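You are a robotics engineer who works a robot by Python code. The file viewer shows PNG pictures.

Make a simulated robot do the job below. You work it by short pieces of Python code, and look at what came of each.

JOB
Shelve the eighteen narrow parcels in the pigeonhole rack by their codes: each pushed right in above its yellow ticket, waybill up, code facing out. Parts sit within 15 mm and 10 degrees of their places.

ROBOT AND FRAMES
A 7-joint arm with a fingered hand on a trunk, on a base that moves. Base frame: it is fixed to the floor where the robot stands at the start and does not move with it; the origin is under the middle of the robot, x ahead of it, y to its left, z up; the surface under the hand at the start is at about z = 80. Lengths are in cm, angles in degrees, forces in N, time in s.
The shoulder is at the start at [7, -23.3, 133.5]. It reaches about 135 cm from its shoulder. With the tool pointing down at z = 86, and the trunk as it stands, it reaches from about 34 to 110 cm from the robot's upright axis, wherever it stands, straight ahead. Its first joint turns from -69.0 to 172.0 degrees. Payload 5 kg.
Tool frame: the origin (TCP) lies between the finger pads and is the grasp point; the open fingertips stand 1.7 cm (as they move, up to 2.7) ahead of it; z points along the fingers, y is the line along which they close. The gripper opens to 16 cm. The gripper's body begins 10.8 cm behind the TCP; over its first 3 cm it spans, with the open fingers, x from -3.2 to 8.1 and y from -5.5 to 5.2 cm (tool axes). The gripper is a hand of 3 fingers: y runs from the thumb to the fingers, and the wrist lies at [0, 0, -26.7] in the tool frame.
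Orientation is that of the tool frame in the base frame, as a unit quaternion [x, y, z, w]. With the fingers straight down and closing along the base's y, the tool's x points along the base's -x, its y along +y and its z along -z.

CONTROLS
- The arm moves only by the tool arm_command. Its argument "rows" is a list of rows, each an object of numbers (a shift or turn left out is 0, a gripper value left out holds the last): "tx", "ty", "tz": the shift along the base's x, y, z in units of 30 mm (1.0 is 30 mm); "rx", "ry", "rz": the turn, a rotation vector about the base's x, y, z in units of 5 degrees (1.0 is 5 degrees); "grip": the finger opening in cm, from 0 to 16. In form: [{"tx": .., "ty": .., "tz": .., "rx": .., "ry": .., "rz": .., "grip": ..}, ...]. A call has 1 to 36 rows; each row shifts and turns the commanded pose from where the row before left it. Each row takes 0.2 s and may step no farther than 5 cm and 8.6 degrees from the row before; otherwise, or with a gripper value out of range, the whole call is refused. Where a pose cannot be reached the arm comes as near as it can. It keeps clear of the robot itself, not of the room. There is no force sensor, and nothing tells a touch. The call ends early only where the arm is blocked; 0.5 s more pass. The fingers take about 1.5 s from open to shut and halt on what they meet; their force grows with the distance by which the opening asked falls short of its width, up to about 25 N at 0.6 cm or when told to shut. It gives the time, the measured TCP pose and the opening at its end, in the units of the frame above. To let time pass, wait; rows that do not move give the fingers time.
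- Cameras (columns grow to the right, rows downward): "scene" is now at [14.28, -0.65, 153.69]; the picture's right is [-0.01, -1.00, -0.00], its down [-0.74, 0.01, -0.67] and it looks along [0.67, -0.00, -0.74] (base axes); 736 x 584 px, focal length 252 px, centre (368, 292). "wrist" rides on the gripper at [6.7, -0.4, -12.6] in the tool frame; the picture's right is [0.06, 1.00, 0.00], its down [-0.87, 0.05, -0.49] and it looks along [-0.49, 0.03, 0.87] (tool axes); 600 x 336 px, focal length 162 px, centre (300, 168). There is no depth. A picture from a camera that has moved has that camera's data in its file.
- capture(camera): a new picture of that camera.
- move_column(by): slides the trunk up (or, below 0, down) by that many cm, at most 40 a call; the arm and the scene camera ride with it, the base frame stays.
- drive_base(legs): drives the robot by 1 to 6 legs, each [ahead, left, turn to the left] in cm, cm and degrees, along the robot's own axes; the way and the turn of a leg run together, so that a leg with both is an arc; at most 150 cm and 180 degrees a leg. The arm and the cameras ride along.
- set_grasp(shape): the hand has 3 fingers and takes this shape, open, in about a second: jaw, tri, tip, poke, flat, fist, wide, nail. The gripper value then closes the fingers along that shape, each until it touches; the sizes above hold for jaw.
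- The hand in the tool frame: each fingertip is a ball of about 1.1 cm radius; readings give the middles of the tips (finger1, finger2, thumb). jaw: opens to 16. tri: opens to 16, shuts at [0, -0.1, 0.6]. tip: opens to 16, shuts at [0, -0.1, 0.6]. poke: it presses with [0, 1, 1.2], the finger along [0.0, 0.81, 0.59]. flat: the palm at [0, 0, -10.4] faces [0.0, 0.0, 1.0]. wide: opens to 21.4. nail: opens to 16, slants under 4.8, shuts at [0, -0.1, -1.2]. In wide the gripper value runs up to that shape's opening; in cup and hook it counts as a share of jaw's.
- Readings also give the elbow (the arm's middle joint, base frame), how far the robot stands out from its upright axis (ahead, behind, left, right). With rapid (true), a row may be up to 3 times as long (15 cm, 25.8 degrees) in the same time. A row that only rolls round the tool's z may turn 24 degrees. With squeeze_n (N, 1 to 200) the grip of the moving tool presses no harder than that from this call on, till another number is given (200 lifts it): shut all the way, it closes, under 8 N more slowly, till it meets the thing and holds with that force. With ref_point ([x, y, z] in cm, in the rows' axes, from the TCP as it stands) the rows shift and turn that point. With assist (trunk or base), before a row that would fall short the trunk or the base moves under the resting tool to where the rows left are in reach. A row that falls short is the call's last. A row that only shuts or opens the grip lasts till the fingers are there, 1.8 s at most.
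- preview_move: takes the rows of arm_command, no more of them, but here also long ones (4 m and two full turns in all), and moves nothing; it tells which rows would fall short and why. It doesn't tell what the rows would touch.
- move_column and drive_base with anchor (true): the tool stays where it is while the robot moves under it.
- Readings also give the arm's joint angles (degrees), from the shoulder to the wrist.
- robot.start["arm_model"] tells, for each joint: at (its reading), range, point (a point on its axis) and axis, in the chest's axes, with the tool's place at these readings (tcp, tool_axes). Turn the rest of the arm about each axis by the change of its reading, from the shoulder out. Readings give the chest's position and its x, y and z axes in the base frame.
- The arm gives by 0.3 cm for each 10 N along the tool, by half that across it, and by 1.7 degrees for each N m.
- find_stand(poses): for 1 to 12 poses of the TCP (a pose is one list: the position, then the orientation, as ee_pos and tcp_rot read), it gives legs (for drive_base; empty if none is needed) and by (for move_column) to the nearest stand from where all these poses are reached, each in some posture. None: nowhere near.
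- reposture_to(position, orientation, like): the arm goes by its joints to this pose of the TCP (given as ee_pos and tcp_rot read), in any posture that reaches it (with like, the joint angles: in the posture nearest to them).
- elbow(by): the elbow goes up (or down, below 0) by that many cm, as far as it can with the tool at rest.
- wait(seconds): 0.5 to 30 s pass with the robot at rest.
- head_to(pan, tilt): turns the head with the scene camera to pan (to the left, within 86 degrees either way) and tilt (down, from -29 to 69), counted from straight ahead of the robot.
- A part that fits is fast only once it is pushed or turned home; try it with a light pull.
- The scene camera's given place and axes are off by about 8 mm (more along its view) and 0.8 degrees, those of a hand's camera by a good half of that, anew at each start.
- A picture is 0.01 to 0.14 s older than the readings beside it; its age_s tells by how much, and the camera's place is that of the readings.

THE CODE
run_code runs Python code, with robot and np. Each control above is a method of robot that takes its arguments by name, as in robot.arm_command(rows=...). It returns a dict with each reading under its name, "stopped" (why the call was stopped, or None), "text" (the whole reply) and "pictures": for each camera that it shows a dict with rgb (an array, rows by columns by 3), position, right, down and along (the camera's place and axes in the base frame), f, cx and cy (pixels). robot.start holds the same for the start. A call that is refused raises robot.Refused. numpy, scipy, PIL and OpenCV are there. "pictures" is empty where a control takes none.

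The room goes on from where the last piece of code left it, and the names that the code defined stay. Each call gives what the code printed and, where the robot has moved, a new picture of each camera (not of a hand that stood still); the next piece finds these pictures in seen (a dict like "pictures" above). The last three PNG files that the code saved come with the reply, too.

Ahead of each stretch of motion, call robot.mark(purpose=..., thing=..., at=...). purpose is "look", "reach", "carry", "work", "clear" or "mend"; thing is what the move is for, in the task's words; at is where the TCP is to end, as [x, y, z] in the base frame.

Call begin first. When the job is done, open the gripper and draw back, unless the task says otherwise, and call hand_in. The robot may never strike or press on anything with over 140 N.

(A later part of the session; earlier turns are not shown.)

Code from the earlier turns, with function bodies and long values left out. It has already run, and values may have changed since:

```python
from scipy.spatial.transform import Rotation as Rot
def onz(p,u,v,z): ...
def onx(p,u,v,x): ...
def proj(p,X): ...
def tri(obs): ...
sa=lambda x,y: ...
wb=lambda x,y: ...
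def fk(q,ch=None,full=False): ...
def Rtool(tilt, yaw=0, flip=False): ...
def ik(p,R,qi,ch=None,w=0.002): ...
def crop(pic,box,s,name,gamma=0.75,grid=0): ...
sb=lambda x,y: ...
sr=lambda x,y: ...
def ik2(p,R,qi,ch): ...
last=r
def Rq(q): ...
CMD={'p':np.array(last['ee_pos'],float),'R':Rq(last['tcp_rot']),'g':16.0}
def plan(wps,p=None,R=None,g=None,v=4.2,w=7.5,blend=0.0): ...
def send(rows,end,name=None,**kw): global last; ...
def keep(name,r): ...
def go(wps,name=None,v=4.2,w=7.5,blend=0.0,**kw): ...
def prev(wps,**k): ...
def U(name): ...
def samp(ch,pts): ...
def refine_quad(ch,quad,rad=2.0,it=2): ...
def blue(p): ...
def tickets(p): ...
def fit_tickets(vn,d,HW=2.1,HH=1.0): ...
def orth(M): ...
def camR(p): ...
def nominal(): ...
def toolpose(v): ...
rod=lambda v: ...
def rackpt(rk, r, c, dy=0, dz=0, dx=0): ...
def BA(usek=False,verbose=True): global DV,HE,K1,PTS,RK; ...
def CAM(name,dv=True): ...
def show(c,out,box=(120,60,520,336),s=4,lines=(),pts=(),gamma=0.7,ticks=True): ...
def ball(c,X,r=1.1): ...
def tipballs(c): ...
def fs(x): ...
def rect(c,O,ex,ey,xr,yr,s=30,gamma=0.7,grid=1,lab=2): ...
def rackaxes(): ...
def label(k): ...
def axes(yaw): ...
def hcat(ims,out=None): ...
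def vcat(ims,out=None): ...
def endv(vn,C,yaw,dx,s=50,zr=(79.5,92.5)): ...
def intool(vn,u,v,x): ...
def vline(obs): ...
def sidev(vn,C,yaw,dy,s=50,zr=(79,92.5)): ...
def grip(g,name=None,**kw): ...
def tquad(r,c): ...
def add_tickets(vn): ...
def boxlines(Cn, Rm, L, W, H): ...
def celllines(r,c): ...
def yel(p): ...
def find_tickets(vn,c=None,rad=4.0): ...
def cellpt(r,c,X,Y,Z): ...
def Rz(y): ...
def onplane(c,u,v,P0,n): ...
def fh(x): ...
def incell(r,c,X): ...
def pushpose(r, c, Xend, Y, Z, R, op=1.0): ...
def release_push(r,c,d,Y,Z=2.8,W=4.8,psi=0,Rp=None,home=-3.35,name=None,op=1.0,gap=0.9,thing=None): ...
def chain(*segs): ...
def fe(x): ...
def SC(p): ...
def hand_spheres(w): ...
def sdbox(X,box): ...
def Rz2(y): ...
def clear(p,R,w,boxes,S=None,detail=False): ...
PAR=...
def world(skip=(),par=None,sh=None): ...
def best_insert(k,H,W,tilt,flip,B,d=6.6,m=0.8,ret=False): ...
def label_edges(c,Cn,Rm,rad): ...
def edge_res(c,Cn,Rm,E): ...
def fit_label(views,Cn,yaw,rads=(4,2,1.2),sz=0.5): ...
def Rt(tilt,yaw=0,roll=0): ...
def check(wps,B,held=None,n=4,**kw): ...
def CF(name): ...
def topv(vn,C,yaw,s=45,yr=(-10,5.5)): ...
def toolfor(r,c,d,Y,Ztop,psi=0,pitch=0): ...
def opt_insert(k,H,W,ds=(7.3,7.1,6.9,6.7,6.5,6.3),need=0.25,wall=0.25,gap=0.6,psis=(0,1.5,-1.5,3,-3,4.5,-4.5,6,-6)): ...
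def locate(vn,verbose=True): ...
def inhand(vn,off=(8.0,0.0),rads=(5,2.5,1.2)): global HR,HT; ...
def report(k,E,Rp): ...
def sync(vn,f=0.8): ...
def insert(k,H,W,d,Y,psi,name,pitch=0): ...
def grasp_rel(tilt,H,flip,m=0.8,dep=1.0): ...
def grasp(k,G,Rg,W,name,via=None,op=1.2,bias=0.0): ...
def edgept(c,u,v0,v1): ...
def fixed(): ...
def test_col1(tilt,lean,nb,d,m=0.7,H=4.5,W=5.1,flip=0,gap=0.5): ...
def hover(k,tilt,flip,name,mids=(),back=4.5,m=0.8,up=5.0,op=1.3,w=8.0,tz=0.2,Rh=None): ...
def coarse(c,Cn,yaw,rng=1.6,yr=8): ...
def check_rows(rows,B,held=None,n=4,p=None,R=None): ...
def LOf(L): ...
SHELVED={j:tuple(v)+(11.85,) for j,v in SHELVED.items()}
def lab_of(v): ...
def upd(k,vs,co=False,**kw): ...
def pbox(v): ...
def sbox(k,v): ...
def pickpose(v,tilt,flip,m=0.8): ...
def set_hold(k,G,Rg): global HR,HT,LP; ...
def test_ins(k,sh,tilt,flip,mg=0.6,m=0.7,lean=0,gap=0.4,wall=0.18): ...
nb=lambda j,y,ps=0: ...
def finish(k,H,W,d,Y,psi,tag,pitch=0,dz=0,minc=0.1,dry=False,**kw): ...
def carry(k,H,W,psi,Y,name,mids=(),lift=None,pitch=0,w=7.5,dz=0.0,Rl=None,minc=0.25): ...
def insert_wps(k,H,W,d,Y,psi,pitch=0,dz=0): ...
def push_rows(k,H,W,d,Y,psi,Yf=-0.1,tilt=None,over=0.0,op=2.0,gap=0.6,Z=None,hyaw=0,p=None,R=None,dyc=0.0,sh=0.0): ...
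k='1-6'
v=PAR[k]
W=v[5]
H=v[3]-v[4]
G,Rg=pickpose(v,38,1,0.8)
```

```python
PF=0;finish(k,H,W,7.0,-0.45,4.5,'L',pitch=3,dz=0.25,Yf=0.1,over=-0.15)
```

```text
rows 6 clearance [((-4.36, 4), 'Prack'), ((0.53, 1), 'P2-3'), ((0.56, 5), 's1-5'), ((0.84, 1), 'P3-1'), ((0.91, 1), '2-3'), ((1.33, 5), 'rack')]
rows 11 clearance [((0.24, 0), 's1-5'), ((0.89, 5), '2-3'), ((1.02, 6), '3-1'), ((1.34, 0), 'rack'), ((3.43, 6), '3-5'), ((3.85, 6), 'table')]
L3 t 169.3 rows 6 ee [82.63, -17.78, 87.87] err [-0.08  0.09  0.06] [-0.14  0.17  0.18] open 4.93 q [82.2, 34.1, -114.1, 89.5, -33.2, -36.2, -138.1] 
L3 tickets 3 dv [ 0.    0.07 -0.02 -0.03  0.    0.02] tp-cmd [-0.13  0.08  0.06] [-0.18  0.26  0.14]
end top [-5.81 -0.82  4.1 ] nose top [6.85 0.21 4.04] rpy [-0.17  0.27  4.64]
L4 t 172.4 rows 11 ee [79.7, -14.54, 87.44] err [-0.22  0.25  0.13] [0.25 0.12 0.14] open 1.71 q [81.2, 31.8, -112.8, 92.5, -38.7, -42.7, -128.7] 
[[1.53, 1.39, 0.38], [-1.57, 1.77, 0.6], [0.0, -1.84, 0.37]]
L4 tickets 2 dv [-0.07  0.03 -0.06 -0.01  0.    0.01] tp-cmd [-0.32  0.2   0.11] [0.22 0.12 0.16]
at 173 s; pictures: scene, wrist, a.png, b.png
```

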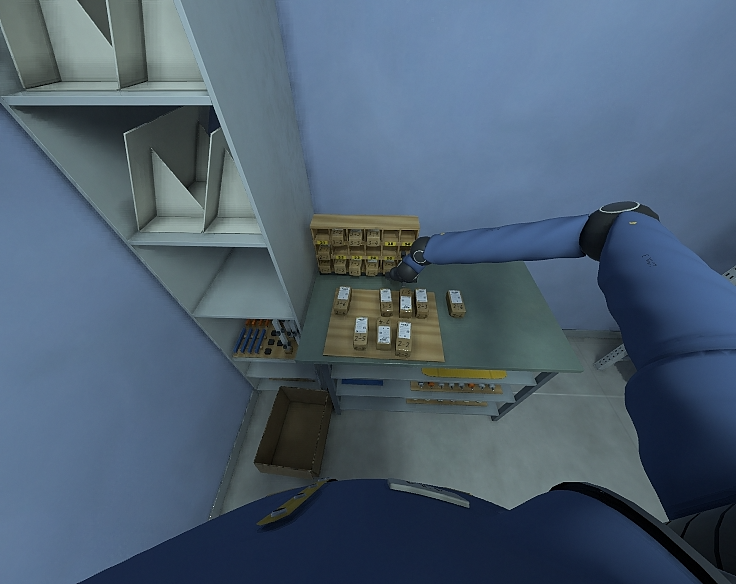

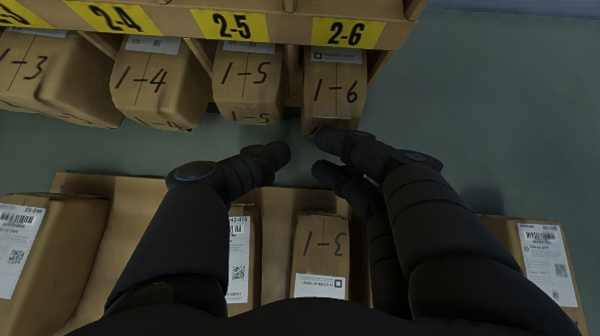

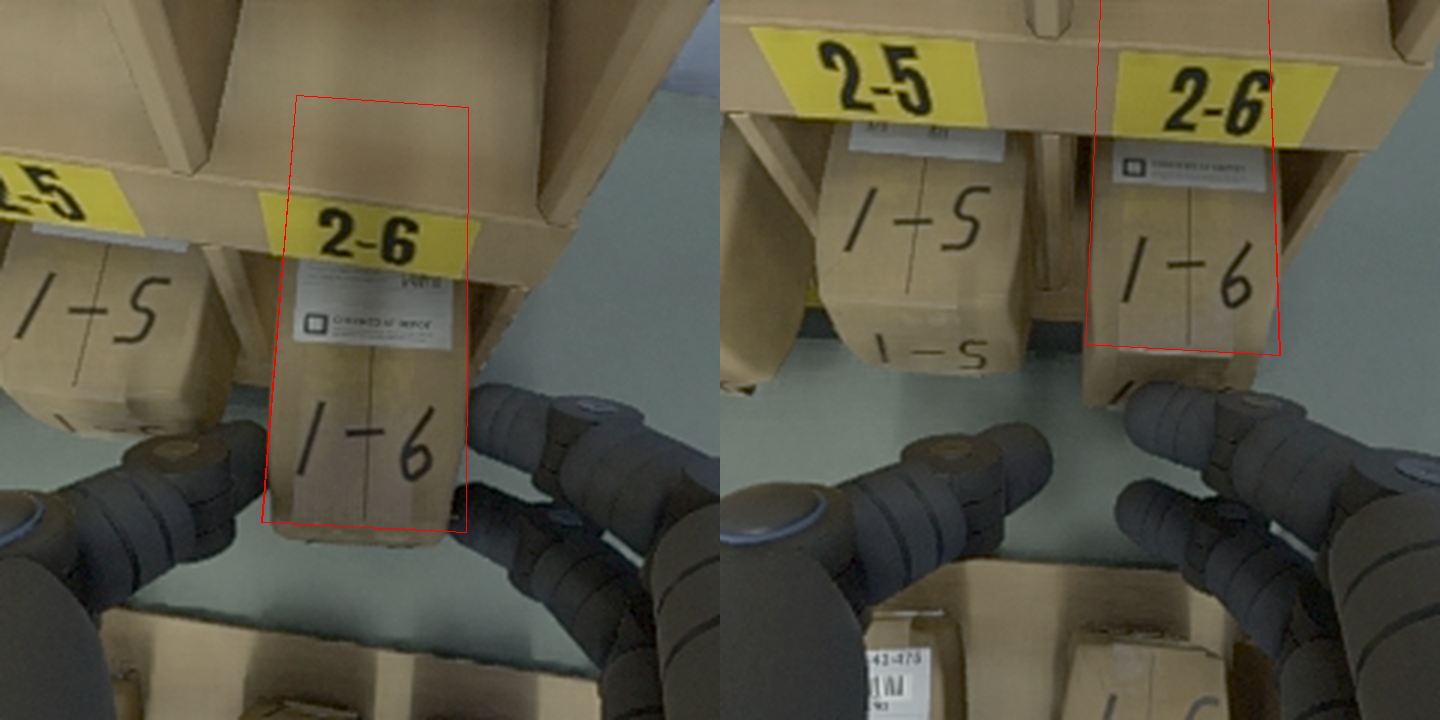

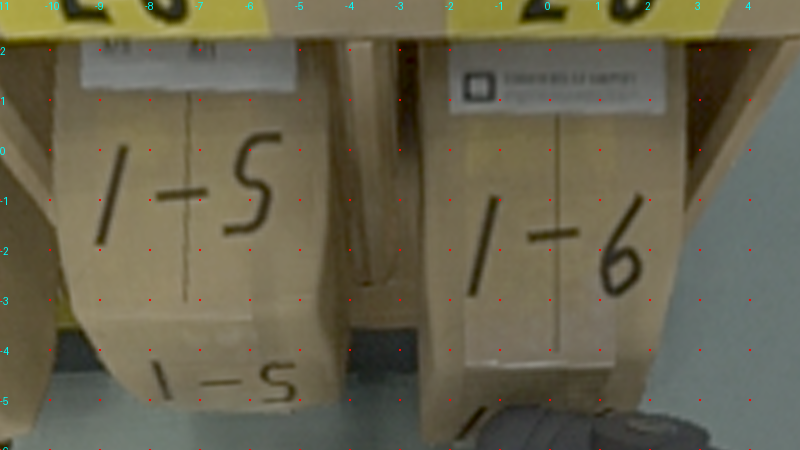

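```python
SHELVED['1-6']=(-0.15,0,4.0,5.1,12.7)
for kk in ('3-1','2-3','3-5'):
    old=list(PAR[kk]);upd(kk,['L2'],sz=0.1);print(np.round(old[:4],2),np.round(PAR[kk][:4],2))
for flip in (0,1):
    for tilt in (10,18,30,40,50,60,70):
        print(flip,tilt,[(lean,test_ins('3-1',SHELVED,tilt,flip,lean=lean)) for lean in (0,5,10,15)])
hcat([topv('L2',*lab_of(PAR['3-1']),s=50),topv('L2',*lab_of(PAR['2-3']),s=50),topv('L4',*lab_of(PAR['3-1']),s=50)],'a.png')
```

```text
3-1 label [ 66.5  -16.03  85.54 174.69] pts [48] med res [0.08]
[ 68.45 -16.21 174.71  85.58] [ 68.58 -16.22 174.69  85.54]
2-3 label [ 70.18 -22.92  86.03  -3.18] pts [31] med res [0.12]
[ 67.95 -22.78  -3.2   86.04] [ 68.09 -22.8   -3.18  86.03]
3-5 label [71.25 -7.97 84.99  1.27] pts [14] med res [0.07]
[69.   -8.01  1.31 84.96] [69.16 -8.01  1.27 84.99]
0 10 [(0, (-0.27, -3.0, -0.26)), (5, (-0.17, -1.0, 0.34)), (10, (0.06, -6.0, 0.12)), (15, (0.16, -7.0, 0.43))]
0 18 [(0, (-0.19, 0.0, 0.0)), (5, (-0.06, 0.0, 0.31)), (10, (0.16, -4.0, 0.06)), (15, (0.4, -6.0, 0.12))]
0 30 [(0, (-0.08, -2.0, -0.38)), (5, (0.1, 1.0, 0.22)), (10, (0.28, 0.0, 0.31)), (15, (0.46, -3.0, 0.18))]
0 40 [(0, (-0.01, 1.0, -0.06)), (5, (0.12, 0.0, 0.0)), (10, (0.35, 2.0, 0.38)), (15, (0.54, 0.0, 0.31))]
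0 50 [(0, (0.02, 4.0, 0.13)), (5, (0.26, 3.0, 0.26)), (10, (0.32, 0.0, 0.0)), (15, (0.55, 2.0, 0.38))]
0 60 [(0, (0.13, 0.0, -0.31)), (5, (0.25, 3.0, 0.26)), (10, (0.39, 3.0, 0.26)), (15, (0.48, 3.0, 0.26))]
0 70 [(0, (0.25, 3.0, 0.04)), (5, (0.28, 3.0, 0.04)), (10, (0.32, 3.0, 0.04)), (15, (0.46, 3.0, 0.26))]
1 10 [(0, (-0.79, 1.0, 0.5)), (5, (-0.91, -7.0, 0.52)), (10, (-1.05, -7.0, 0.52)), (15, (-1.29, -7.0, 0.61))]
1 18 [(0, (-0.86, 1.0, 0.5)), (5, (-0.94, -5.0, 0.62)), (10, (-0.92, -7.0, 0.61)), (15, (-0.9, -7.0, 0.61))]
1 30 [(0, (-0.88, -4.0, 0.06)), (5, (-0.74, -6.0, 0.12)), (10, (-0.57, -7.0, 0.34)), (15, (-0.51, -7.0, 0.61))]
1 40 [(0, (-0.72, -3.0, -0.26)), (5, (-0.58, -4.0, 0.06)), (10, (-0.42, -6.0, 0.12)), (15, (-0.22, -7.0, 0.25))]
1 50 [(0, (-0.5, 1.0, 0.22)), (5, (-0.4, 0.0, 0.31)), (10, (-0.27, -3.0, 0.18)), (15, (-0.09, -4.0, 0.24))]
1 60 [(0, (-0.26, 1.0, -0.06)), (5, (-0.17, 0.0, 0.0)), (10, (-0.07, -1.0, 0.06)), (15, (0.06, -4.0, -0.13))]
1 70 [(0, (-0.03, -1.0, -0.5)), (5, (0.05, 2.0, 0.13)), (10, (0.12, -1.0, -0.22)), (15, (0.15, 2.0, 0.38))]
at 173 s; pictures: a.png
```

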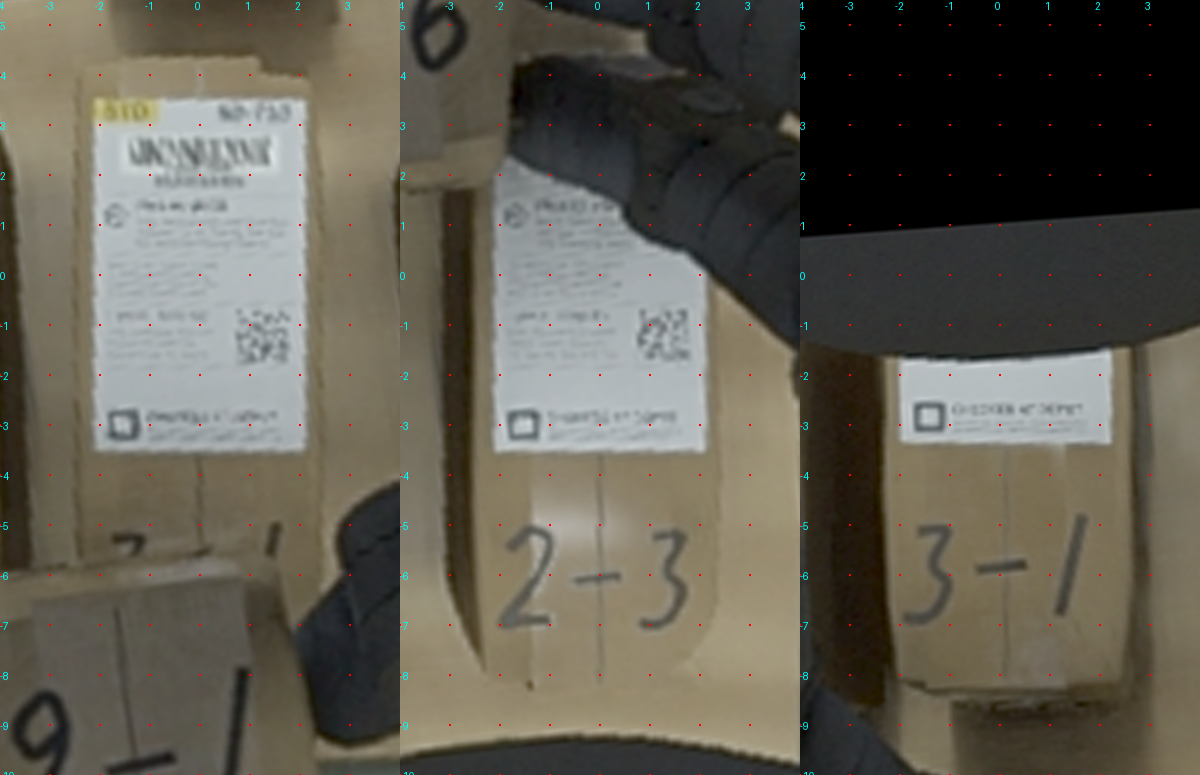

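```python
PAR['3-1'][5]=4.87
k='3-1';v=PAR[k];W=v[5];H=v[3]-v[4];print(H)
def gpose(v,tilt,flip,m,lean,dep=1.0):
    W=v[5];Rp=Rz2(v[2]);E=np.array([v[0],v[1],v[3]])-v[6]/2*Rp[:,0]
    g,Rg=grasp_rel(tilt,v[3]-v[4],flip,m);Rg=Rot.from_euler('x',lean,degrees=True).as_matrix()@Rg
    tips=np.array([Rg@[1.5,W/2+1.0,0.57],Rg@[-1.5,W/2+1.0,0.57],Rg@[0,-W/2-1.1,0.45]])
    g=np.array([g[0],-(tips[:2,1].mean()+tips[2,1])/2*0,-dep-tips[:,2].max()])
    return E+Rp@g,Rp@Rg,g+tips
print(robot.start['arm_model'] if 0 else [ (j['range']) for j in robot.start['arm_model']['joints']] if 'joints' in robot.start['arm_model'] else robot.start['arm_model'])
for tilt in (16,20,24):
  for lean in (5,8,11):
    G,Rg,tp=gpose(v,tilt,0,0.7,lean,0.9);set_hold(k,G,Rg)
    print(tilt,lean,'tipz',tp[:,2].round(2),'pick',clear(G,Rg,W+1.0,world(skip=(k,'2-3')),detail=True)[:3])
    B=world(skip=(k,));best=[]
    for psi in np.arange(-7,7.1,1):
        d=6.95;lo=-3.28+0.2+W/2/np.cos(np.radians(psi));sl=d*np.tan(np.radians(psi));a,b=max(lo,lo-sl),min(-lo,-lo-sl)
        for Y in np.linspace(a,b,7) if a<=b else []:
            p,R=toolfor(3,1,d,Y,H,psi);S=hand_spheres(W+0.1)
            best.append((round(min(clear(p,R,0,{'a':B['panel']},S)-0.25,clear(p,R,0,{'a':B['s3-2']},S))-0.01*abs(psi),2),psi,round(Y,2),round(clear(p,R,0,{'a':B['panel']},S),2),round(clear(p,R,0,{'a':B['s3-2']},S),2)))
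    print('    ',[tuple(map(float,b)) for b in sorted(best)[-2:]])
```

```text
4.49334433325005
{'at': [128.06, 37.37, -107.38, 115.01, -83.7, 29.49, 74.64], 'range': [[-66.0, 170.0], [-23.0, 147.0], [-147.0, 147.0], [2.0, 144.0], [-84.0, 84.0], [-115.0, 115.0], [-172.0, 172.0]], 'point': [[6.45, -14.03, 0.13], [6.45, -22.82, 0.17], [16.96, -33.02, 8.5], [43.89, -53.95, 28.41], [60.44, -14.78, 26.1], [64.98, -16.06, 17.94], [65.02, -16.09, 12.44]], 'axis': [[0.0, -1.0, 0.0037], [0.6197, -0.0029, -0.7848], [0.6237, -0.6051, 0.4948], [-0.4491, 0.2406, 0.8605], [0.8357, -0.2275, 0.4998], [0.2648, 0.9643, -0.0039], [0.0074, -0.0061, -1.0]], 'slides': [False, False, False, False, False, False, False], 'tcp': [65.17, -16.22, -8.73], 'tool_axes': [[-1.0, -0.0001, -0.0074], [0.0, 1.0, -0.0061], [0.0074, -0.0061, -1.0]]}
16 5 tipz [-1.72 -0.9  -1.8 ] pick [(0.52, '3-5', 37), (1.5, 'table', 34), (2.03, 'rack', 70)]
     [(-0.1, -2.0, -0.05, 0.17, -0.05), (-0.1, -1.0, 0.06, 0.17, -0.09)]
16 8 tipz [-1.72 -0.9  -2.17] pick [(0.28, '3-5', 38), (1.11, 'table', 34), (1.92, 'rack', 73)]
     [(-0.02, -2.0, 0.12, 0.28, 0.0), (0.04, -4.0, -0.15, 0.34, 0.08)]
16 11 tipz [-1.71 -0.9  -2.52] pick [(-0.1, '3-5', 40), (0.73, 'table', 34), (1.75, 'rack', 73)]
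     [(0.08, -4.0, 0.11, 0.37, 0.16), (0.1, -5.0, -0.03, 0.4, 0.21)]
20 5 tipz [-1.92 -0.9  -1.91] pick [(0.1, 'rack', 73), (0.51, '3-5', 37), (1.39, 'table', 34)]
     [(-0.03, -3.0, -0.28, 0.25, 0.06), (-0.03, -2.0, -0.23, 0.32, -0.01)]
20 8 tipz [-1.92 -0.9  -2.27] pick [(-0.06, 'rack', 73), (0.21, '3-5', 40), (1.01, 'table', 34)]
     [(0.05, -2.0, -0.05, 0.41, 0.07), (0.09, -3.0, -0.12, 0.37, 0.13)]
20 11 tipz [-1.91 -0.9  -2.62] pick [(-0.2, 'rack', 73), (-0.17, '3-5', 40), (0.63, 'table', 34)]
     [(0.16, -4.0, -0.15, 0.57, 0.2), (0.18, -3.0, 0.03, 0.5, 0.21)]
24 5 tipz [-2.12 -0.9  -2.01] pick [(-1.88, 'rack', 73), (0.46, '3-5', 38), (1.29, 'table', 34)]
     [(0.05, -1.0, -0.13, 0.32, 0.06), (0.06, 0.0, 0.0, 0.31, 0.06)]
24 8 tipz [-2.11 -0.9  -2.37] pick [(-2.0, 'rack', 73), (0.11, '3-5', 40), (0.91, 'table', 34)]
     [(0.12, -3.0, -0.28, 0.47, 0.15), (0.12, -1.0, 0.06, 0.38, 0.17)]
24 11 tipz [-2.1  -0.9  -2.72] pick [(-2.08, 'rack', 73), (-0.23, '3-5', 40), (0.53, 'table', 34)]
     [(0.2, 1.0, 0.52, 0.46, 0.22), (0.23, -3.0, -0.12, 0.59, 0.26)]
at 173 s; pictures: none, as the robot has not moved
```

```python
Rx=lambda a:Rot.from_euler('x',a,degrees=True).as_matrix()
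v=PAR['2-3'];a,b=axes(v[2]);N=np.array([v[0],v[1],v[3]])+a*v[6]/2
wq=6.8;Rq_=Rz2(v[2])@Rx(18)@Rtool(8,0,1);S=hand_spheres(wq);X=S[:,:3]@Rq_.T
print('trail tip,dip',X[17].round(2),X[21].round(2),'thumb',X[34].round(2))
P0=N+a*1.1-b*0.4+[0,0,-0.6]-X[21]
B=world(skip=('2-3',))
for s in (0.7,0,-1.5,-3.2):
    print(s,(P0+a*s).round(2),clear(P0+a*s,Rq_,wq,B,detail=True),clear(P0+a*s,Rq_,wq,{'a':pbox(v)},detail=True))
# later picks
for s in (2.5,3,3.5):
    par={kk:list(x) for kk,x in PAR.items() if kk!='2-2'};par['2-3'][0]-=a[0]*s;par['2-3'][1]-=a[1]*s
    G,Rg=pickpose(par['2-3'],40,1,0.8);print('2-3 pick after',s,clear(G,Rg,4.9+1.2,world(skip=('2-3',),par=par),detail=True))
for s in (0,1.5,2,2.5,3,3.3):
    par={kk:list(x) for kk,x in PAR.items()};a4,_=axes(par['2-4'][2]);par['2-4'][0]-=a4[0]*s;par['2-4'][1]-=a4[1]*s
    G,Rg=pickpose(par['2-2'],40,1,0.8);c1=clear(G,Rg,5.5+1.0,world(skip=('2-2',),par=par),detail=True)[:1]
    G,Rg=pickpose(par['2-4'],40,1,0.8);c2=clear(G,Rg,5.55+1.0,world(skip=('2-2','2-3','3-1','2-4'),par=par),detail=True)[:3]
    print(s,c1,c2)
```

```text
trail tip,dip [-1.62 -3.89 -2.1 ] [-2.01 -6.13 -0.87] thumb [0.31 4.41 0.97]
0.7 [ 78.22 -17.53  86.3 ] [(1.91, '3-1', 17), (2.01, 'rack', 69), (2.14, 'table', 17), (2.5, 's1-6', 0)] [(0.55, 'a', 23)]
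0 [ 77.52 -17.49  86.3 ] [(1.47, '3-1', 17), (2.14, 'table', 17), (2.7, 'rack', 69), (3.08, 's1-6', 0)] [(-0.14, 'a', 23)]
-1.5 [ 76.03 -17.4   86.3 ] [(1.08, '3-1', 17), (2.14, 'table', 17), (2.46, '3-5', 34), (4.2, 'rack', 69)] [(-1.5, 'a', 21)]
-3.2 [ 74.33 -17.31  86.3 ] [(1.09, '3-1', 34), (2.14, 'table', 17), (2.29, '3-5', 34), (5.9, 'rack', 69)] [(-2.27, 'a', 19)]
2-3 pick after 2.5 [(-0.45, '3-1', 34), (1.05, 'table', 17), (5.44, '2-6', 4), (5.52, '2-4', 44)]
2-3 pick after 3 [(0.04, '3-1', 34), (1.05, 'table', 17), (5.52, '2-4', 44), (5.63, '2-6', 4)]
2-3 pick after 3.5 [(0.53, '3-1', 34), (1.05, 'table', 17), (5.52, '2-4', 44), (5.85, '2-6', 4)]
0 [(-1.06, '2-4', 34)] [(-1.05, '2-5', 21), (1.01, 'table', 17), (2.85, 's3-4', 74)]
1.5 [(0.44, '2-4', 34)] [(-0.29, '2-5', 3), (1.01, 'table', 17), (1.6, 's3-4', 74)]
2 [(0.94, '2-4', 34)] [(-0.3, '2-5', 3), (1.01, 'table', 17), (1.21, 's3-4', 74)]
2.5 [(1.04, 'table', 17)] [(-0.3, '2-5', 3), (0.84, 's3-4', 74), (1.01, 'table', 17)]
3 [(1.04, 'table', 17)] [(-0.25, '2-5', 3), (0.49, 's3-4', 74), (0.93, '3-5', 38)]
3.3 [(1.04, 'table', 17)] [(-0.11, '2-5', 3), (0.29, 's3-4', 74), (0.71, '3-5', 37)]
at 173 s; pictures: none, as the robot has not moved
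```

```python
wps=[(CMD['p']+[-1.8,-0.6,1.2],None,3.0,2.0),(P0+a*0.9+[0,0,1.0],Rq_,wq,2.0),(P0+a*0.6,Rq_,wq,1.5),(P0-a*3.55,Rq_,wq,1.3)]
check(wps[:3],world(),w=8);rows,end=plan(wps,w=8);check_rows(rows,world(skip=('2-3',)))
t=robot.preview_move(rows=rows)['text'];print(t)
assert 'every row' in t
```

```text
rows 8 clearance [((0.39, 0), 's1-6'), ((0.45, 7), '2-3'), ((1.54, 3), '3-1'), ((1.98, 6), 'rack'), ((2.14, 7), 'table'), ((2.31, 0), 's1-5')]
rows 11 clearance [((0.4, 0), 's1-6'), ((1.07, 8), '3-1'), ((2.1, 6), 'rack'), ((2.14, 7), 'table'), ((2.27, 10), '3-5'), ((2.32, 0), 's1-5')]
every row is in reach
fingertips at the last pose, as now bent (base frame): [[75.4, -19.1, 85.4], [72.5, -18.8, 85.0], [74.1, -15.0, 86.6]]
at 173 s; pictures: scene, wrist
```

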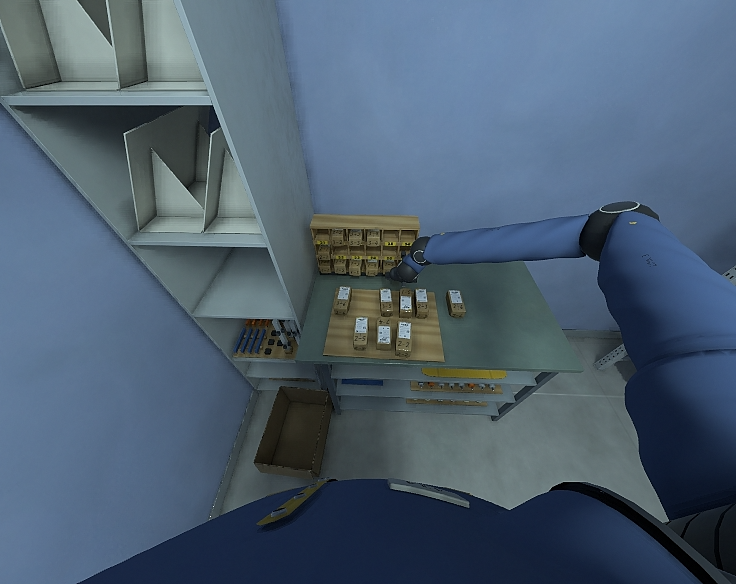

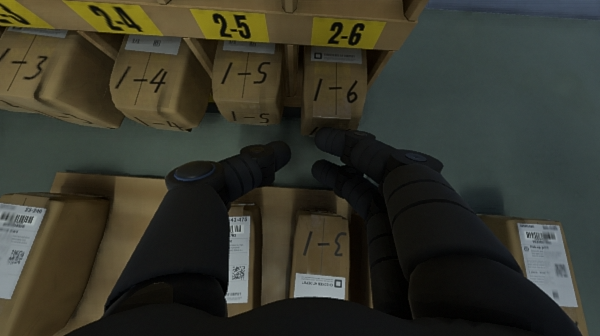

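```python
robot.mark(purpose="work",thing="parcel 2-3 (slide it clear of 3-1)",at=end[0].tolist())
r=send(rows,end,'M0');locate('M0')
v=PAR['2-3'];v[0]-=a[0]*3.7;v[1]-=a[1]*3.7
sc=SC(seen['scene']);show(sc,'a.png',(300,200,500,380),6)
```

```text
M0 t 175.3 rows 11 ee [73.92, -17.29, 86.29] err [-0.06  0.   -0.01] [0.09 0.   0.16] open 6.7 q [80.5, 37.6, -105.2, 84.2, -49.4, -0.1, -130.1] 
M0 tickets 0 dv [0. 0. 0. 0. 0. 0.] tp-cmd [-0.03 -0.12 -0.02] [0.07 0.01 0.16]
at 175 s; pictures: scene, wrist, a.png
```

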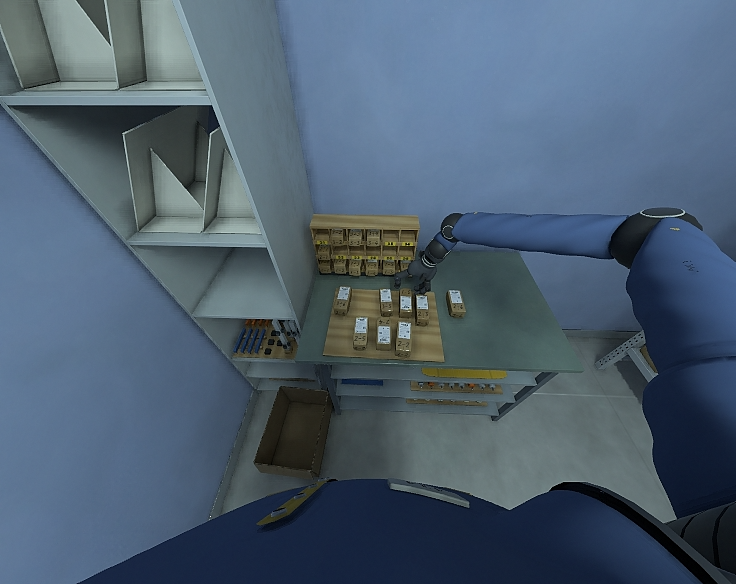

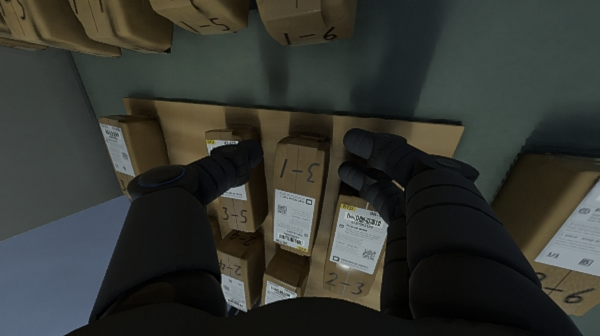

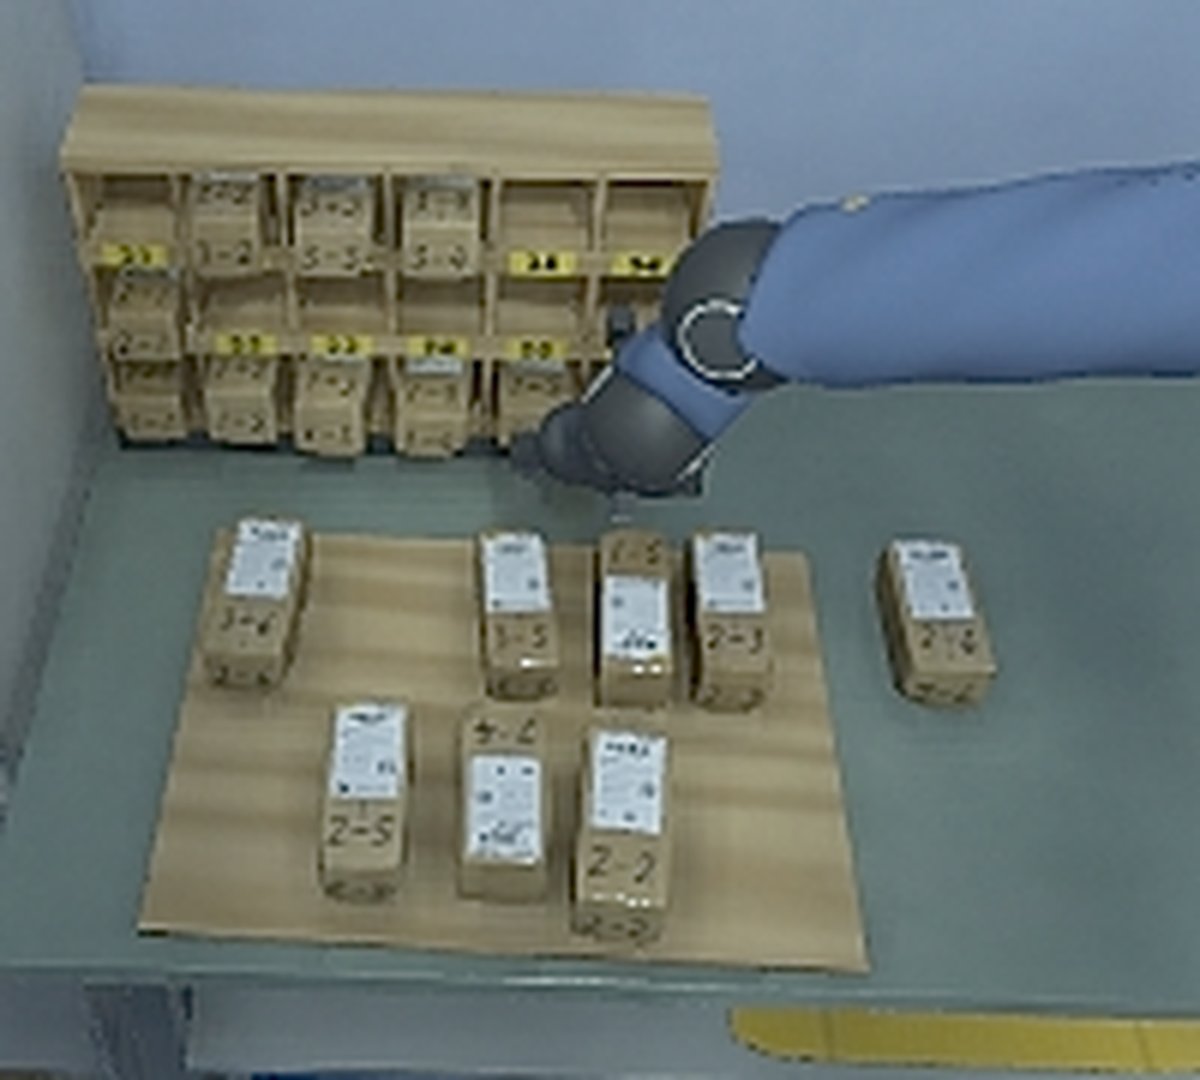

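```python
upd('2-3',['M0'],co=True,sz=0.1);upd('3-1',['M0'],sz=0.1);print(np.round(PAR['2-3'],2),np.round(PAR['3-1'],2))
sh=dict(SHELVED)
for kk in ('2-2','2-3','2-4','2-5','2-6','3-5','3-6'):
    print(kk,[(t,test_ins(kk,sh,t,1,m=0.75,gap=0.5)) for t in (34,38,42,46,50)])
    x=PAR[kk];sh[kk]=(0.1,0,x[3]-x[4],x[5],x[6])
```

```text
2-3 label [ 66.33 -22.76  85.95  -4.66] pts [35] med res [0.07]
3-1 label [ 66.44 -16.1   85.46 174.88] pts [48] med res [0.1]
[ 64.25 -22.59  -4.66  85.95  81.     4.9   12.7 ] [ 68.51 -16.28 174.88  85.46  81.05   4.87  12.7 ]
2-2 [(34, (0.09, 3.0, -0.35)), (38, (0.28, 5.0, -0.34)), (42, (0.41, 5.0, -0.34)), (46, (0.47, 5.0, -0.34)), (50, (0.53, 5.0, -0.34))]
2-3 [(34, (0.15, 2.0, -0.65)), (38, (0.38, 4.0, -0.64)), (42, (0.59, 6.0, -0.64)), (46, (0.82, 7.0, -0.63)), (50, (0.88, 7.0, -0.63))]
2-4 [(34, (-0.04, 5.0, -0.31)), (38, (0.02, 5.0, -0.31)), (42, (0.09, 5.0, -0.31)), (46, (0.16, 5.0, -0.31)), (50, (0.19, 5.0, -0.31))]
2-5 [(34, (0.74, 7.0, -0.48)), (38, (0.78, 7.0, -0.48)), (42, (0.83, 7.0, -0.48)), (46, (0.88, 7.0, -0.48)), (50, (0.93, 7.0, -0.48))]
2-6 [(34, (-0.12, 5.0, -0.34)), (38, (-0.07, 5.0, -0.34)), (42, (0.0, 5.0, -0.34)), (46, (0.06, 5.0, -0.34)), (50, (0.1, 5.0, -0.34))]
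3-5 [(34, (1.14, 7.0, -0.66)), (38, (1.17, 7.0, -0.66)), (42, (1.21, 7.0, -0.66)), (46, (1.26, 7.0, -0.66)), (50, (1.3, 7.0, -0.66))]
3-6 [(34, (0.28, 5.0, -0.36)), (38, (0.35, 5.0, -0.36)), (42, (0.39, 5.0, -0.36)), (46, (0.43, 5.0, -0.36)), (50, (0.49, 5.0, -0.36))]
at 175 s; pictures: none, as the robot has not moved
```

```python
PAR['2-3'][3]=86.02;PAR['3-1'][3]=85.52
k='2-2'
hover(k,44,1,'N0',back=0,mids=[(CMD['p']+[0.8,0,1.5],None,None,1.8),(CMD['p']+[-1.0,0.5,5.5],None,None,3.0),(np.array([52,-13,91.5]),Rtool(36,-7,1),9.0)],op=4.0,up=4.6)
```

```text
rows 11 clearance [((0.27, 0), '2-3'), ((1.02, 1), '3-1'), ((1.87, 10), '2-4'), ((2.28, 0), 'table'), ((2.37, 0), '3-5'), ((2.43, 10), '2-2')]
Traceback (most recent call last):
  File "code96", line 3, in <module>
    hover(k,44,1,'N0',back=0,mids=[(CMD['p']+[0.8,0,1.5],None,None,1.8),(CMD['p']+[-1.0,0.5,5.5],None,None,3.0),(np.array([52,-13,91.5]),Rtool(36,-7,1),9.0)],op=4.0,up=4.6)
    ~~~~~^^^^^^^^^^^^^^^^^^^^^^^^^^^^^^^^^^^^^^^^^^^^^^^^^^^^^^^^^^^^^^^^^^^^^^^^^^^^^^^^^^^^^^^^^^^^^^^^^^^^^^^^^^^^^^^^^^^^^^^^^^^^^^^^^^^^^^^^^^^^^^^^^^^^^^^^^^^^^^^^^^^
  File "code49", line 5, in hover
    check(wps,world(),w=w,blend=0.5);t=robot.preview_move(rows=plan(wps,w=w,blend=0.5)[0][:36])['text'];assert 'every row' in t,t
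                                                                                                               ^^^^^^^^^^^^^^^^
AssertionError: would fall short: row 11 (row 11: joint 3, 5 at its end (1 is at the shoulder); short by 0.6 cm and 1.0 degrees; another posture of the arm reaches the last pose; with assist the robot looks for a place from which the rows are in reach)
fingertips at the last pose, as now bent (base frame): [[45.3, -17.3, 89.7], [43.1, -17.0, 87.6], [45.4, -8.2, 88.7]]
at 175 s; pictures: scene, wrist
```

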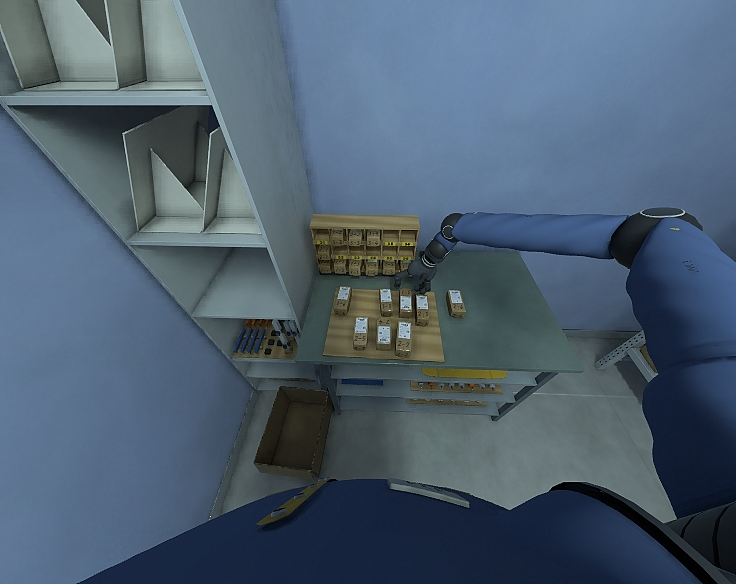

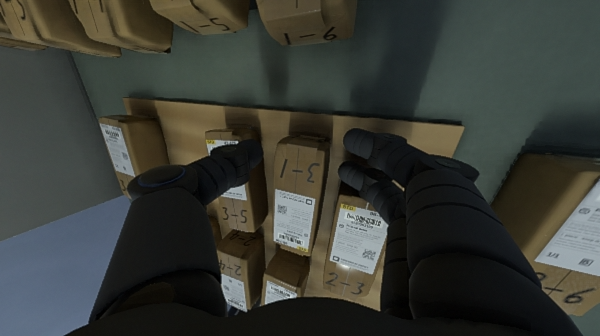

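```python
k='2-2';v=PAR[k];W=v[5];a,b=axes(v[2])
mids=[(CMD['p']+[0.8,0,1.5],None,None,1.8),(CMD['p']+[-1.0,0.5,5.5],None,None,3.0),(np.array([52,-13,91.5]),Rtool(33,-7,1),9.0)]
for tilt in (42,40,38,36):
    G,Rg=pickpose(v,tilt,1,0.8)
    wps=mids+[(G-1.5*a+[0,0,4.6],Rg,W+4),(G-1.6*a+1.6*b,Rg,W+4),(G+1.0*a+2*b,Rg,W+4),(G,Rg,W+1),(G+[0.5,0,7],Rg,W)]
    rows,_=plan(wps,w=8);print(tilt,len(rows),robot.preview_move(rows=rows)['text'][:200])
```

```text
42 16 every row is in reach
fingertips at the last pose, as now bent (base frame): [[47.3, -17.5, 92.1], [45.1, -17.2, 90.1], [47.4, -8.4, 91.2]]
40 16 every row is in reach
fingertips at the last pose, as now bent (base frame): [[47.4, -17.5, 92.1], [45.1, -17.2, 90.2], [47.5, -8.4, 91.2]]
38 16 every row is in reach
fingertips at the last pose, as now bent (base frame): [[47.4, -17.5, 92.1], [45.1, -17.2, 90.2], [47.5, -8.4, 91.3]]
36 15 every row is in reach
fingertips at the last pose, as now bent (base frame): [[47.5, -17.5, 92.1], [45.1, -17.2, 90.3], [47.5, -8.4, 91.3]]
at 175 s; pictures: scene, wrist
```

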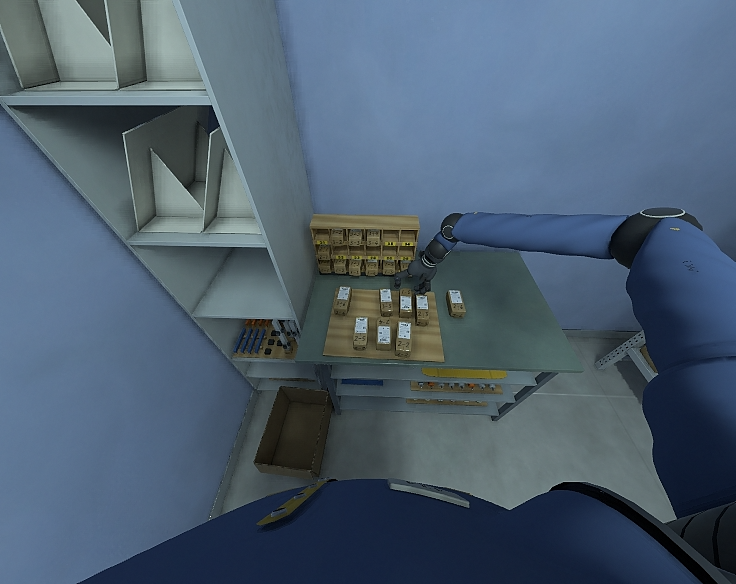

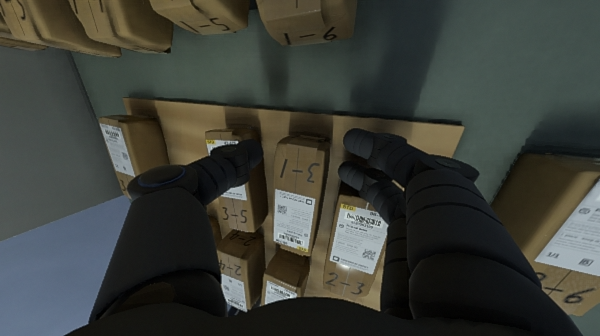

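```python
hover(k,40,1,'N0',back=0,mids=mids,op=4.0,up=4.6)
```

```text
rows 11 clearance [((0.27, 0), '2-3'), ((1.02, 1), '3-1'), ((1.92, 10), '2-4'), ((2.28, 0), 'table'), ((2.37, 0), '3-5'), ((2.5, 10), '2-2')]
N0 t 178.4 rows 11 ee [44.49, -12.68, 89.2] err [-0.05  0.1   0.11] [ 0.25 -0.12  0.32] open 9.44 q [90.8, 9.1, -139.7, 130.3, -84.7, -60.8, -35.0] 
N0 tickets 0 dv [0. 0. 0. 0. 0. 0.] tp-cmd [-0.03  0.01  0.18] [ 0.26 -0.08  0.34]
2-2 label [ 52.75 -14.13  85.95  -8.64] pts [48] med res [0.1]
at 178 s; pictures: scene, wrist, a.png
```

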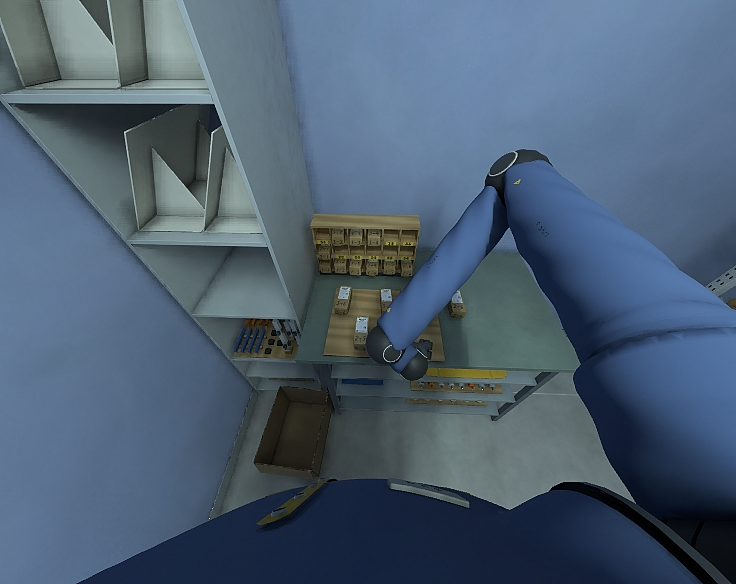

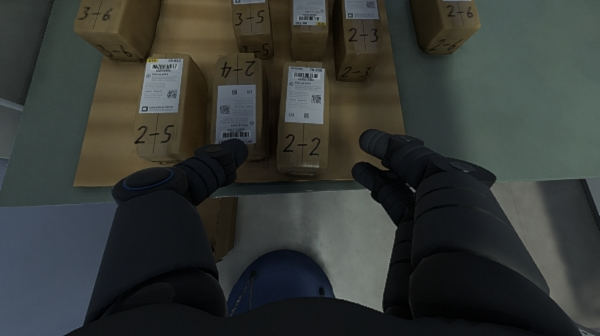

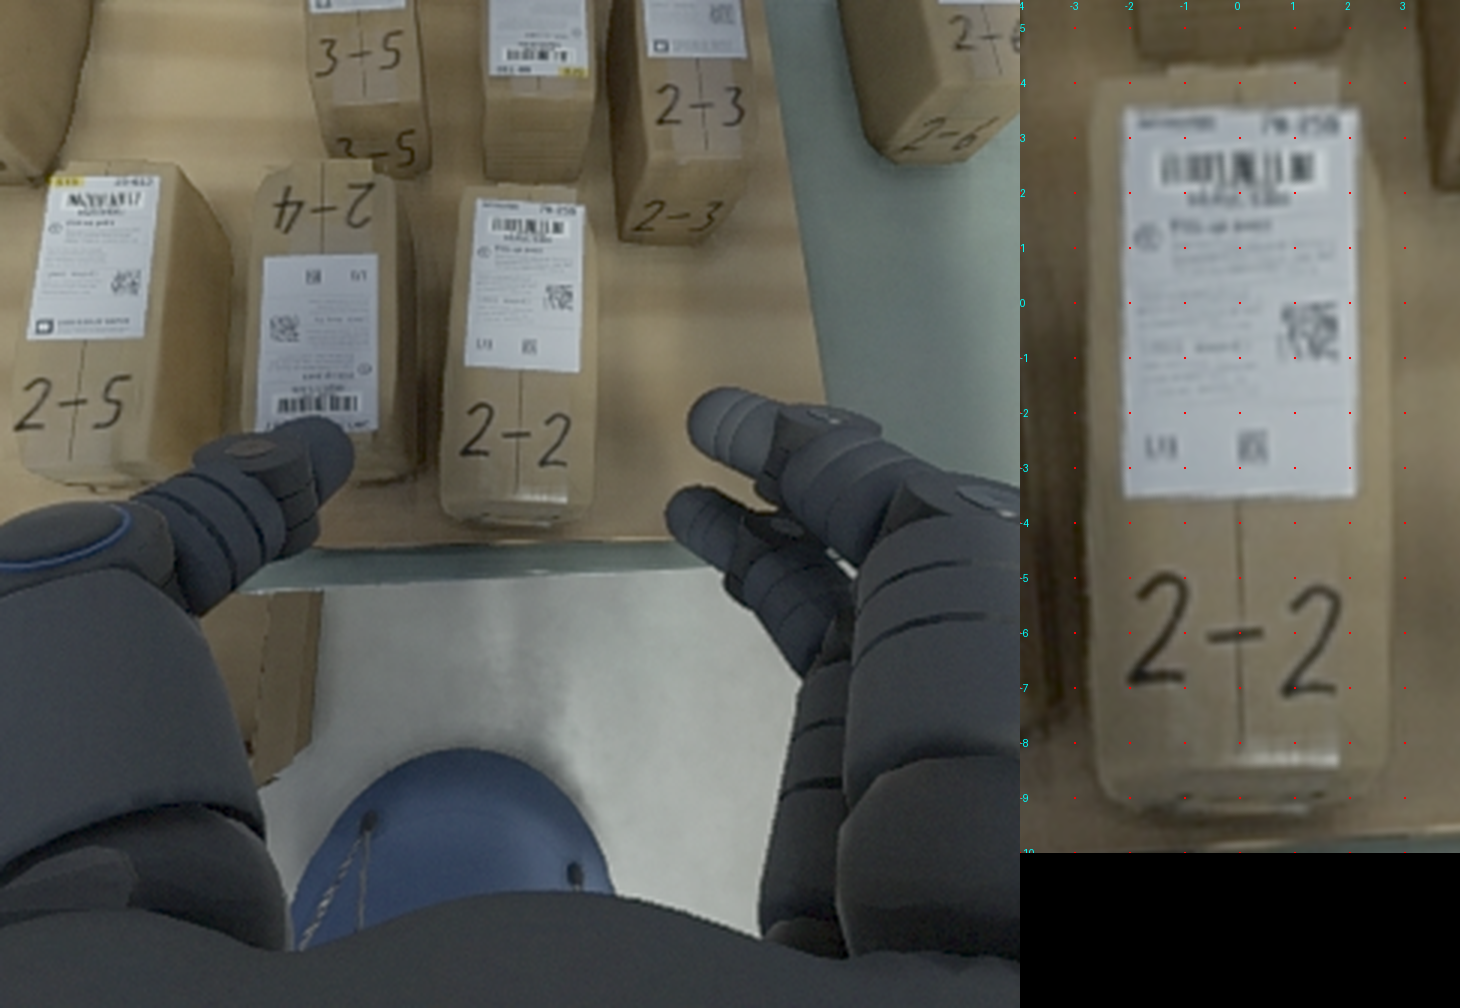

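```python
print(last['elbow'] if 'elbow' in last else last.keys())
for kk in ('2-4','2-5','2-3'):
    old=list(PAR[kk]);upd(kk,['N0'],sz=0.1);print(np.round(old[:4],2),np.round(PAR[kk][:4],2))
v=PAR[k];W=v[5];H=v[3]-v[4];a,b=axes(v[2]);G,Rg=pickpose(v,40,1,0.8);set_hold(k,G,Rg);print(H,G)
v4=PAR['2-4'];a4,b4=axes(v4[2]-180);N4=np.array([v4[0],v4[1],v4[3]])-a4*v4[6]/2
for s,dy in ((1.8,0),(1.8,0.6),(1.8,1.0),(2.3,0.6),(2.3,1.0)):
    th=-np.degrees(dy*5.9/(12+35));a_,_=axes(v4[2]-180+th);C=N4+a4*s+b4*dy+a_*5.9
    par={kk:list(x) for kk,x in PAR.items()};par['2-4'][:3]=[C[0],C[1],v4[2]+th]
    c1=clear(G,Rg,W+1.0,world(skip=('2-2',),par=par),detail=True)[:1]
    G4,R4=pickpose(par['2-4'],38,1,0.8);c2=clear(G4,R4,5.55+1.0,world(skip=('2-2','2-3','3-1','2-4'),par=par),detail=True)[:3]
    far=C+a_*5.9;print(s,dy,round(th,1),far.round(1),c1,c2,'gap to 2-2',sdbox(np.array([C+a_*x+np.array([a_[1],-a_[0],0])*2.78-[0,0,1] for x in np.linspace(-5.9,5.9,13)]),pbox(v)).min().round(2))
```

```text
[49.11, -29.97, 143.32]
2-4 label [ 51.    -6.32  85.95 177.1 ] pts [40] med res [0.05]
[ 53.06  -6.26 177.22  85.99] [ 52.99  -6.42 177.1   85.95]
2-5 label [55.65  2.24 85.39 -3.48] pts [48] med res [0.08]
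[53.6   2.53 -3.39 85.48] [53.57  2.37 -3.48 85.39]
2-3 label [ 66.19 -22.75  85.99  -3.99] pts [22] med res [0.04]
[ 64.25 -22.59  -4.66  86.02] [ 64.11 -22.6   -3.99  85.99]
4.901683003146502 [ 45.97 -13.1   84.42]
1.8 0 -0.0 [60.7 -6.8 86. ] [(0.71, '2-4', 34)] [(-0.23, '2-5', 3), (1.05, 'table', 17), (2.08, '3-5', 38)] gap to 2-2 1.74
1.8 0.6 -4.3 [60.6 -7.1 86. ] [(0.59, '2-4', 34)] [(-0.15, '2-5', 3), (1.05, 'table', 17), (2.54, '3-5', 38)] gap to 2-2 2.32
1.8 1.0 -7.2 [60.6 -7.3 86. ] [(0.65, '2-4', 34)] [(-0.08, '2-5', 3), (1.05, 'table', 17), (2.6, '3-5', 17)] gap to 2-2 2.49
2.3 0.6 -4.3 [61.1 -7.1 86. ] [(0.97, 'table', 17)] [(-0.15, '2-5', 3), (1.05, 'table', 17), (2.13, '3-5', 38)] gap to 2-2 2.37
2.3 1.0 -7.2 [61.1 -7.3 86. ] [(0.97, 'table', 17)] [(-0.07, '2-5', 3), (1.05, 'table', 17), (2.29, '3-5', 17)] gap to 2-2 2.54
at 178 s; pictures: none, as the robot has not moved
```

```python
wq=9.0;th=Rg@np.array([0,-wq/2-1.1,0.45]);zt=(G+th)[2]
T0=np.array([*N4[:2],zt])-b4*0.3
S0=T0-a4*1.85-th;S1=T0+a4*(1.75-1.15)+b4*0.4-th;print(CMD['p'],S0,S1,G)
wps=[(S0-a*0.1+[0,0,2.4],Rg,wq,2.5),(S0,Rg,wq,1.6),(S1,Rg,wq,1.0)]
check(wps[:2],world());
par={kk:list(x) for kk,x in PAR.items()};par['2-4'][0]+=a4[0]*1.8;par['2-4'][1]+=a4[1]*1.8
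r1,e=plan(wps);r2,e2=plan([(S1-a*0.9-b*0.5,Rg,wq-1.2,1.3),(G,Rg,W+1.1,1.3)],*e)
check_rows(r1,world(skip=('2-4',)));check_rows(r2,world(par=par),p=e[0],R=e[1])
t=robot.preview_move(rows=r1+r2)['text'];print(t);assert 'every row' in t
robot.mark(purpose="work",thing="parcel 2-4 (ease it forward, to make room for the thumb)",at=e[0].tolist())
r=send(r1,e,'N0b')
robot.mark(purpose="reach",thing="parcel 2-2",at=G.tolist())
r=send(r2,e2,'N0c');locate('N0c')
PAR['2-4'][:2]=par['2-4'][:2];old=list(PAR[k]);upd(k,['N0c'],sz=0.1);upd('2-4',['N0c'],co=True,sz=0.1);print(np.round(old,2),np.round(PAR[k],2))
show(CF('N0c'),'a.png',(130,0,470,336),3,gamma=0.6)
```

```text
[ 44.53 -12.78  89.18] [ 44.11 -11.82  84.42] [ 46.58 -11.54  84.42] [ 45.97 -13.1   84.42]
rows 4 clearance [((0.7, 3), '2-4'), ((0.79, 2), '2-2'), ((1.47, 3), 'table'), ((5.49, 3), '2-5')]
rows 7 clearance [((0.15, 6), '2-2'), ((0.97, 5), 'table'), ((4.25, 6), '2-5')]
rows 3 clearance [((-0.29, 1), '2-2'), ((0.21, 0), '2-4'), ((0.97, 0), 'table'), ((4.5, 0), '2-5')]
every row is in reach
fingertips at the last pose, as now bent (base frame): [[46.6, -18.9, 84.9], [44.3, -18.7, 83.0], [47.2, -7.2, 84.0]]
N0b t 180.2 rows 7 ee [46.56, -11.45, 84.29] err [-0.02  0.09 -0.13] [-0.19  0.13  0.14] open 9.02 q [88.9, 7.2, -142.6, 123.0, -74.5, -60.7, -43.8] 
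N0c t 181.3 rows 3 ee [46.11, -13.09, 84.36] err [ 0.14  0.01 -0.06] [-0.19  0.13  0.14] open 6.76 q [88.9, 8.5, -143.5, 124.1, -73.9, -62.1, -44.1] 
N0c tickets 0 dv [0. 0. 0. 0. 0. 0.] tp-cmd [ 0.14 -0.04 -0.06] [-0.2   0.15  0.07]
2-2 label [ 52.84 -14.01  86.    -8.38] pts [48] med res [0.08]
2-4 label [ 53.29  -5.96  86.   174.59] pts [48] med res [0.1]
[ 50.69 -13.82  -8.64  85.95  81.05   5.5   12.72] [ 50.77 -13.7   -8.38  86.    81.05   5.5   12.72]
at 181 s; pictures: scene, wrist, a.png
```

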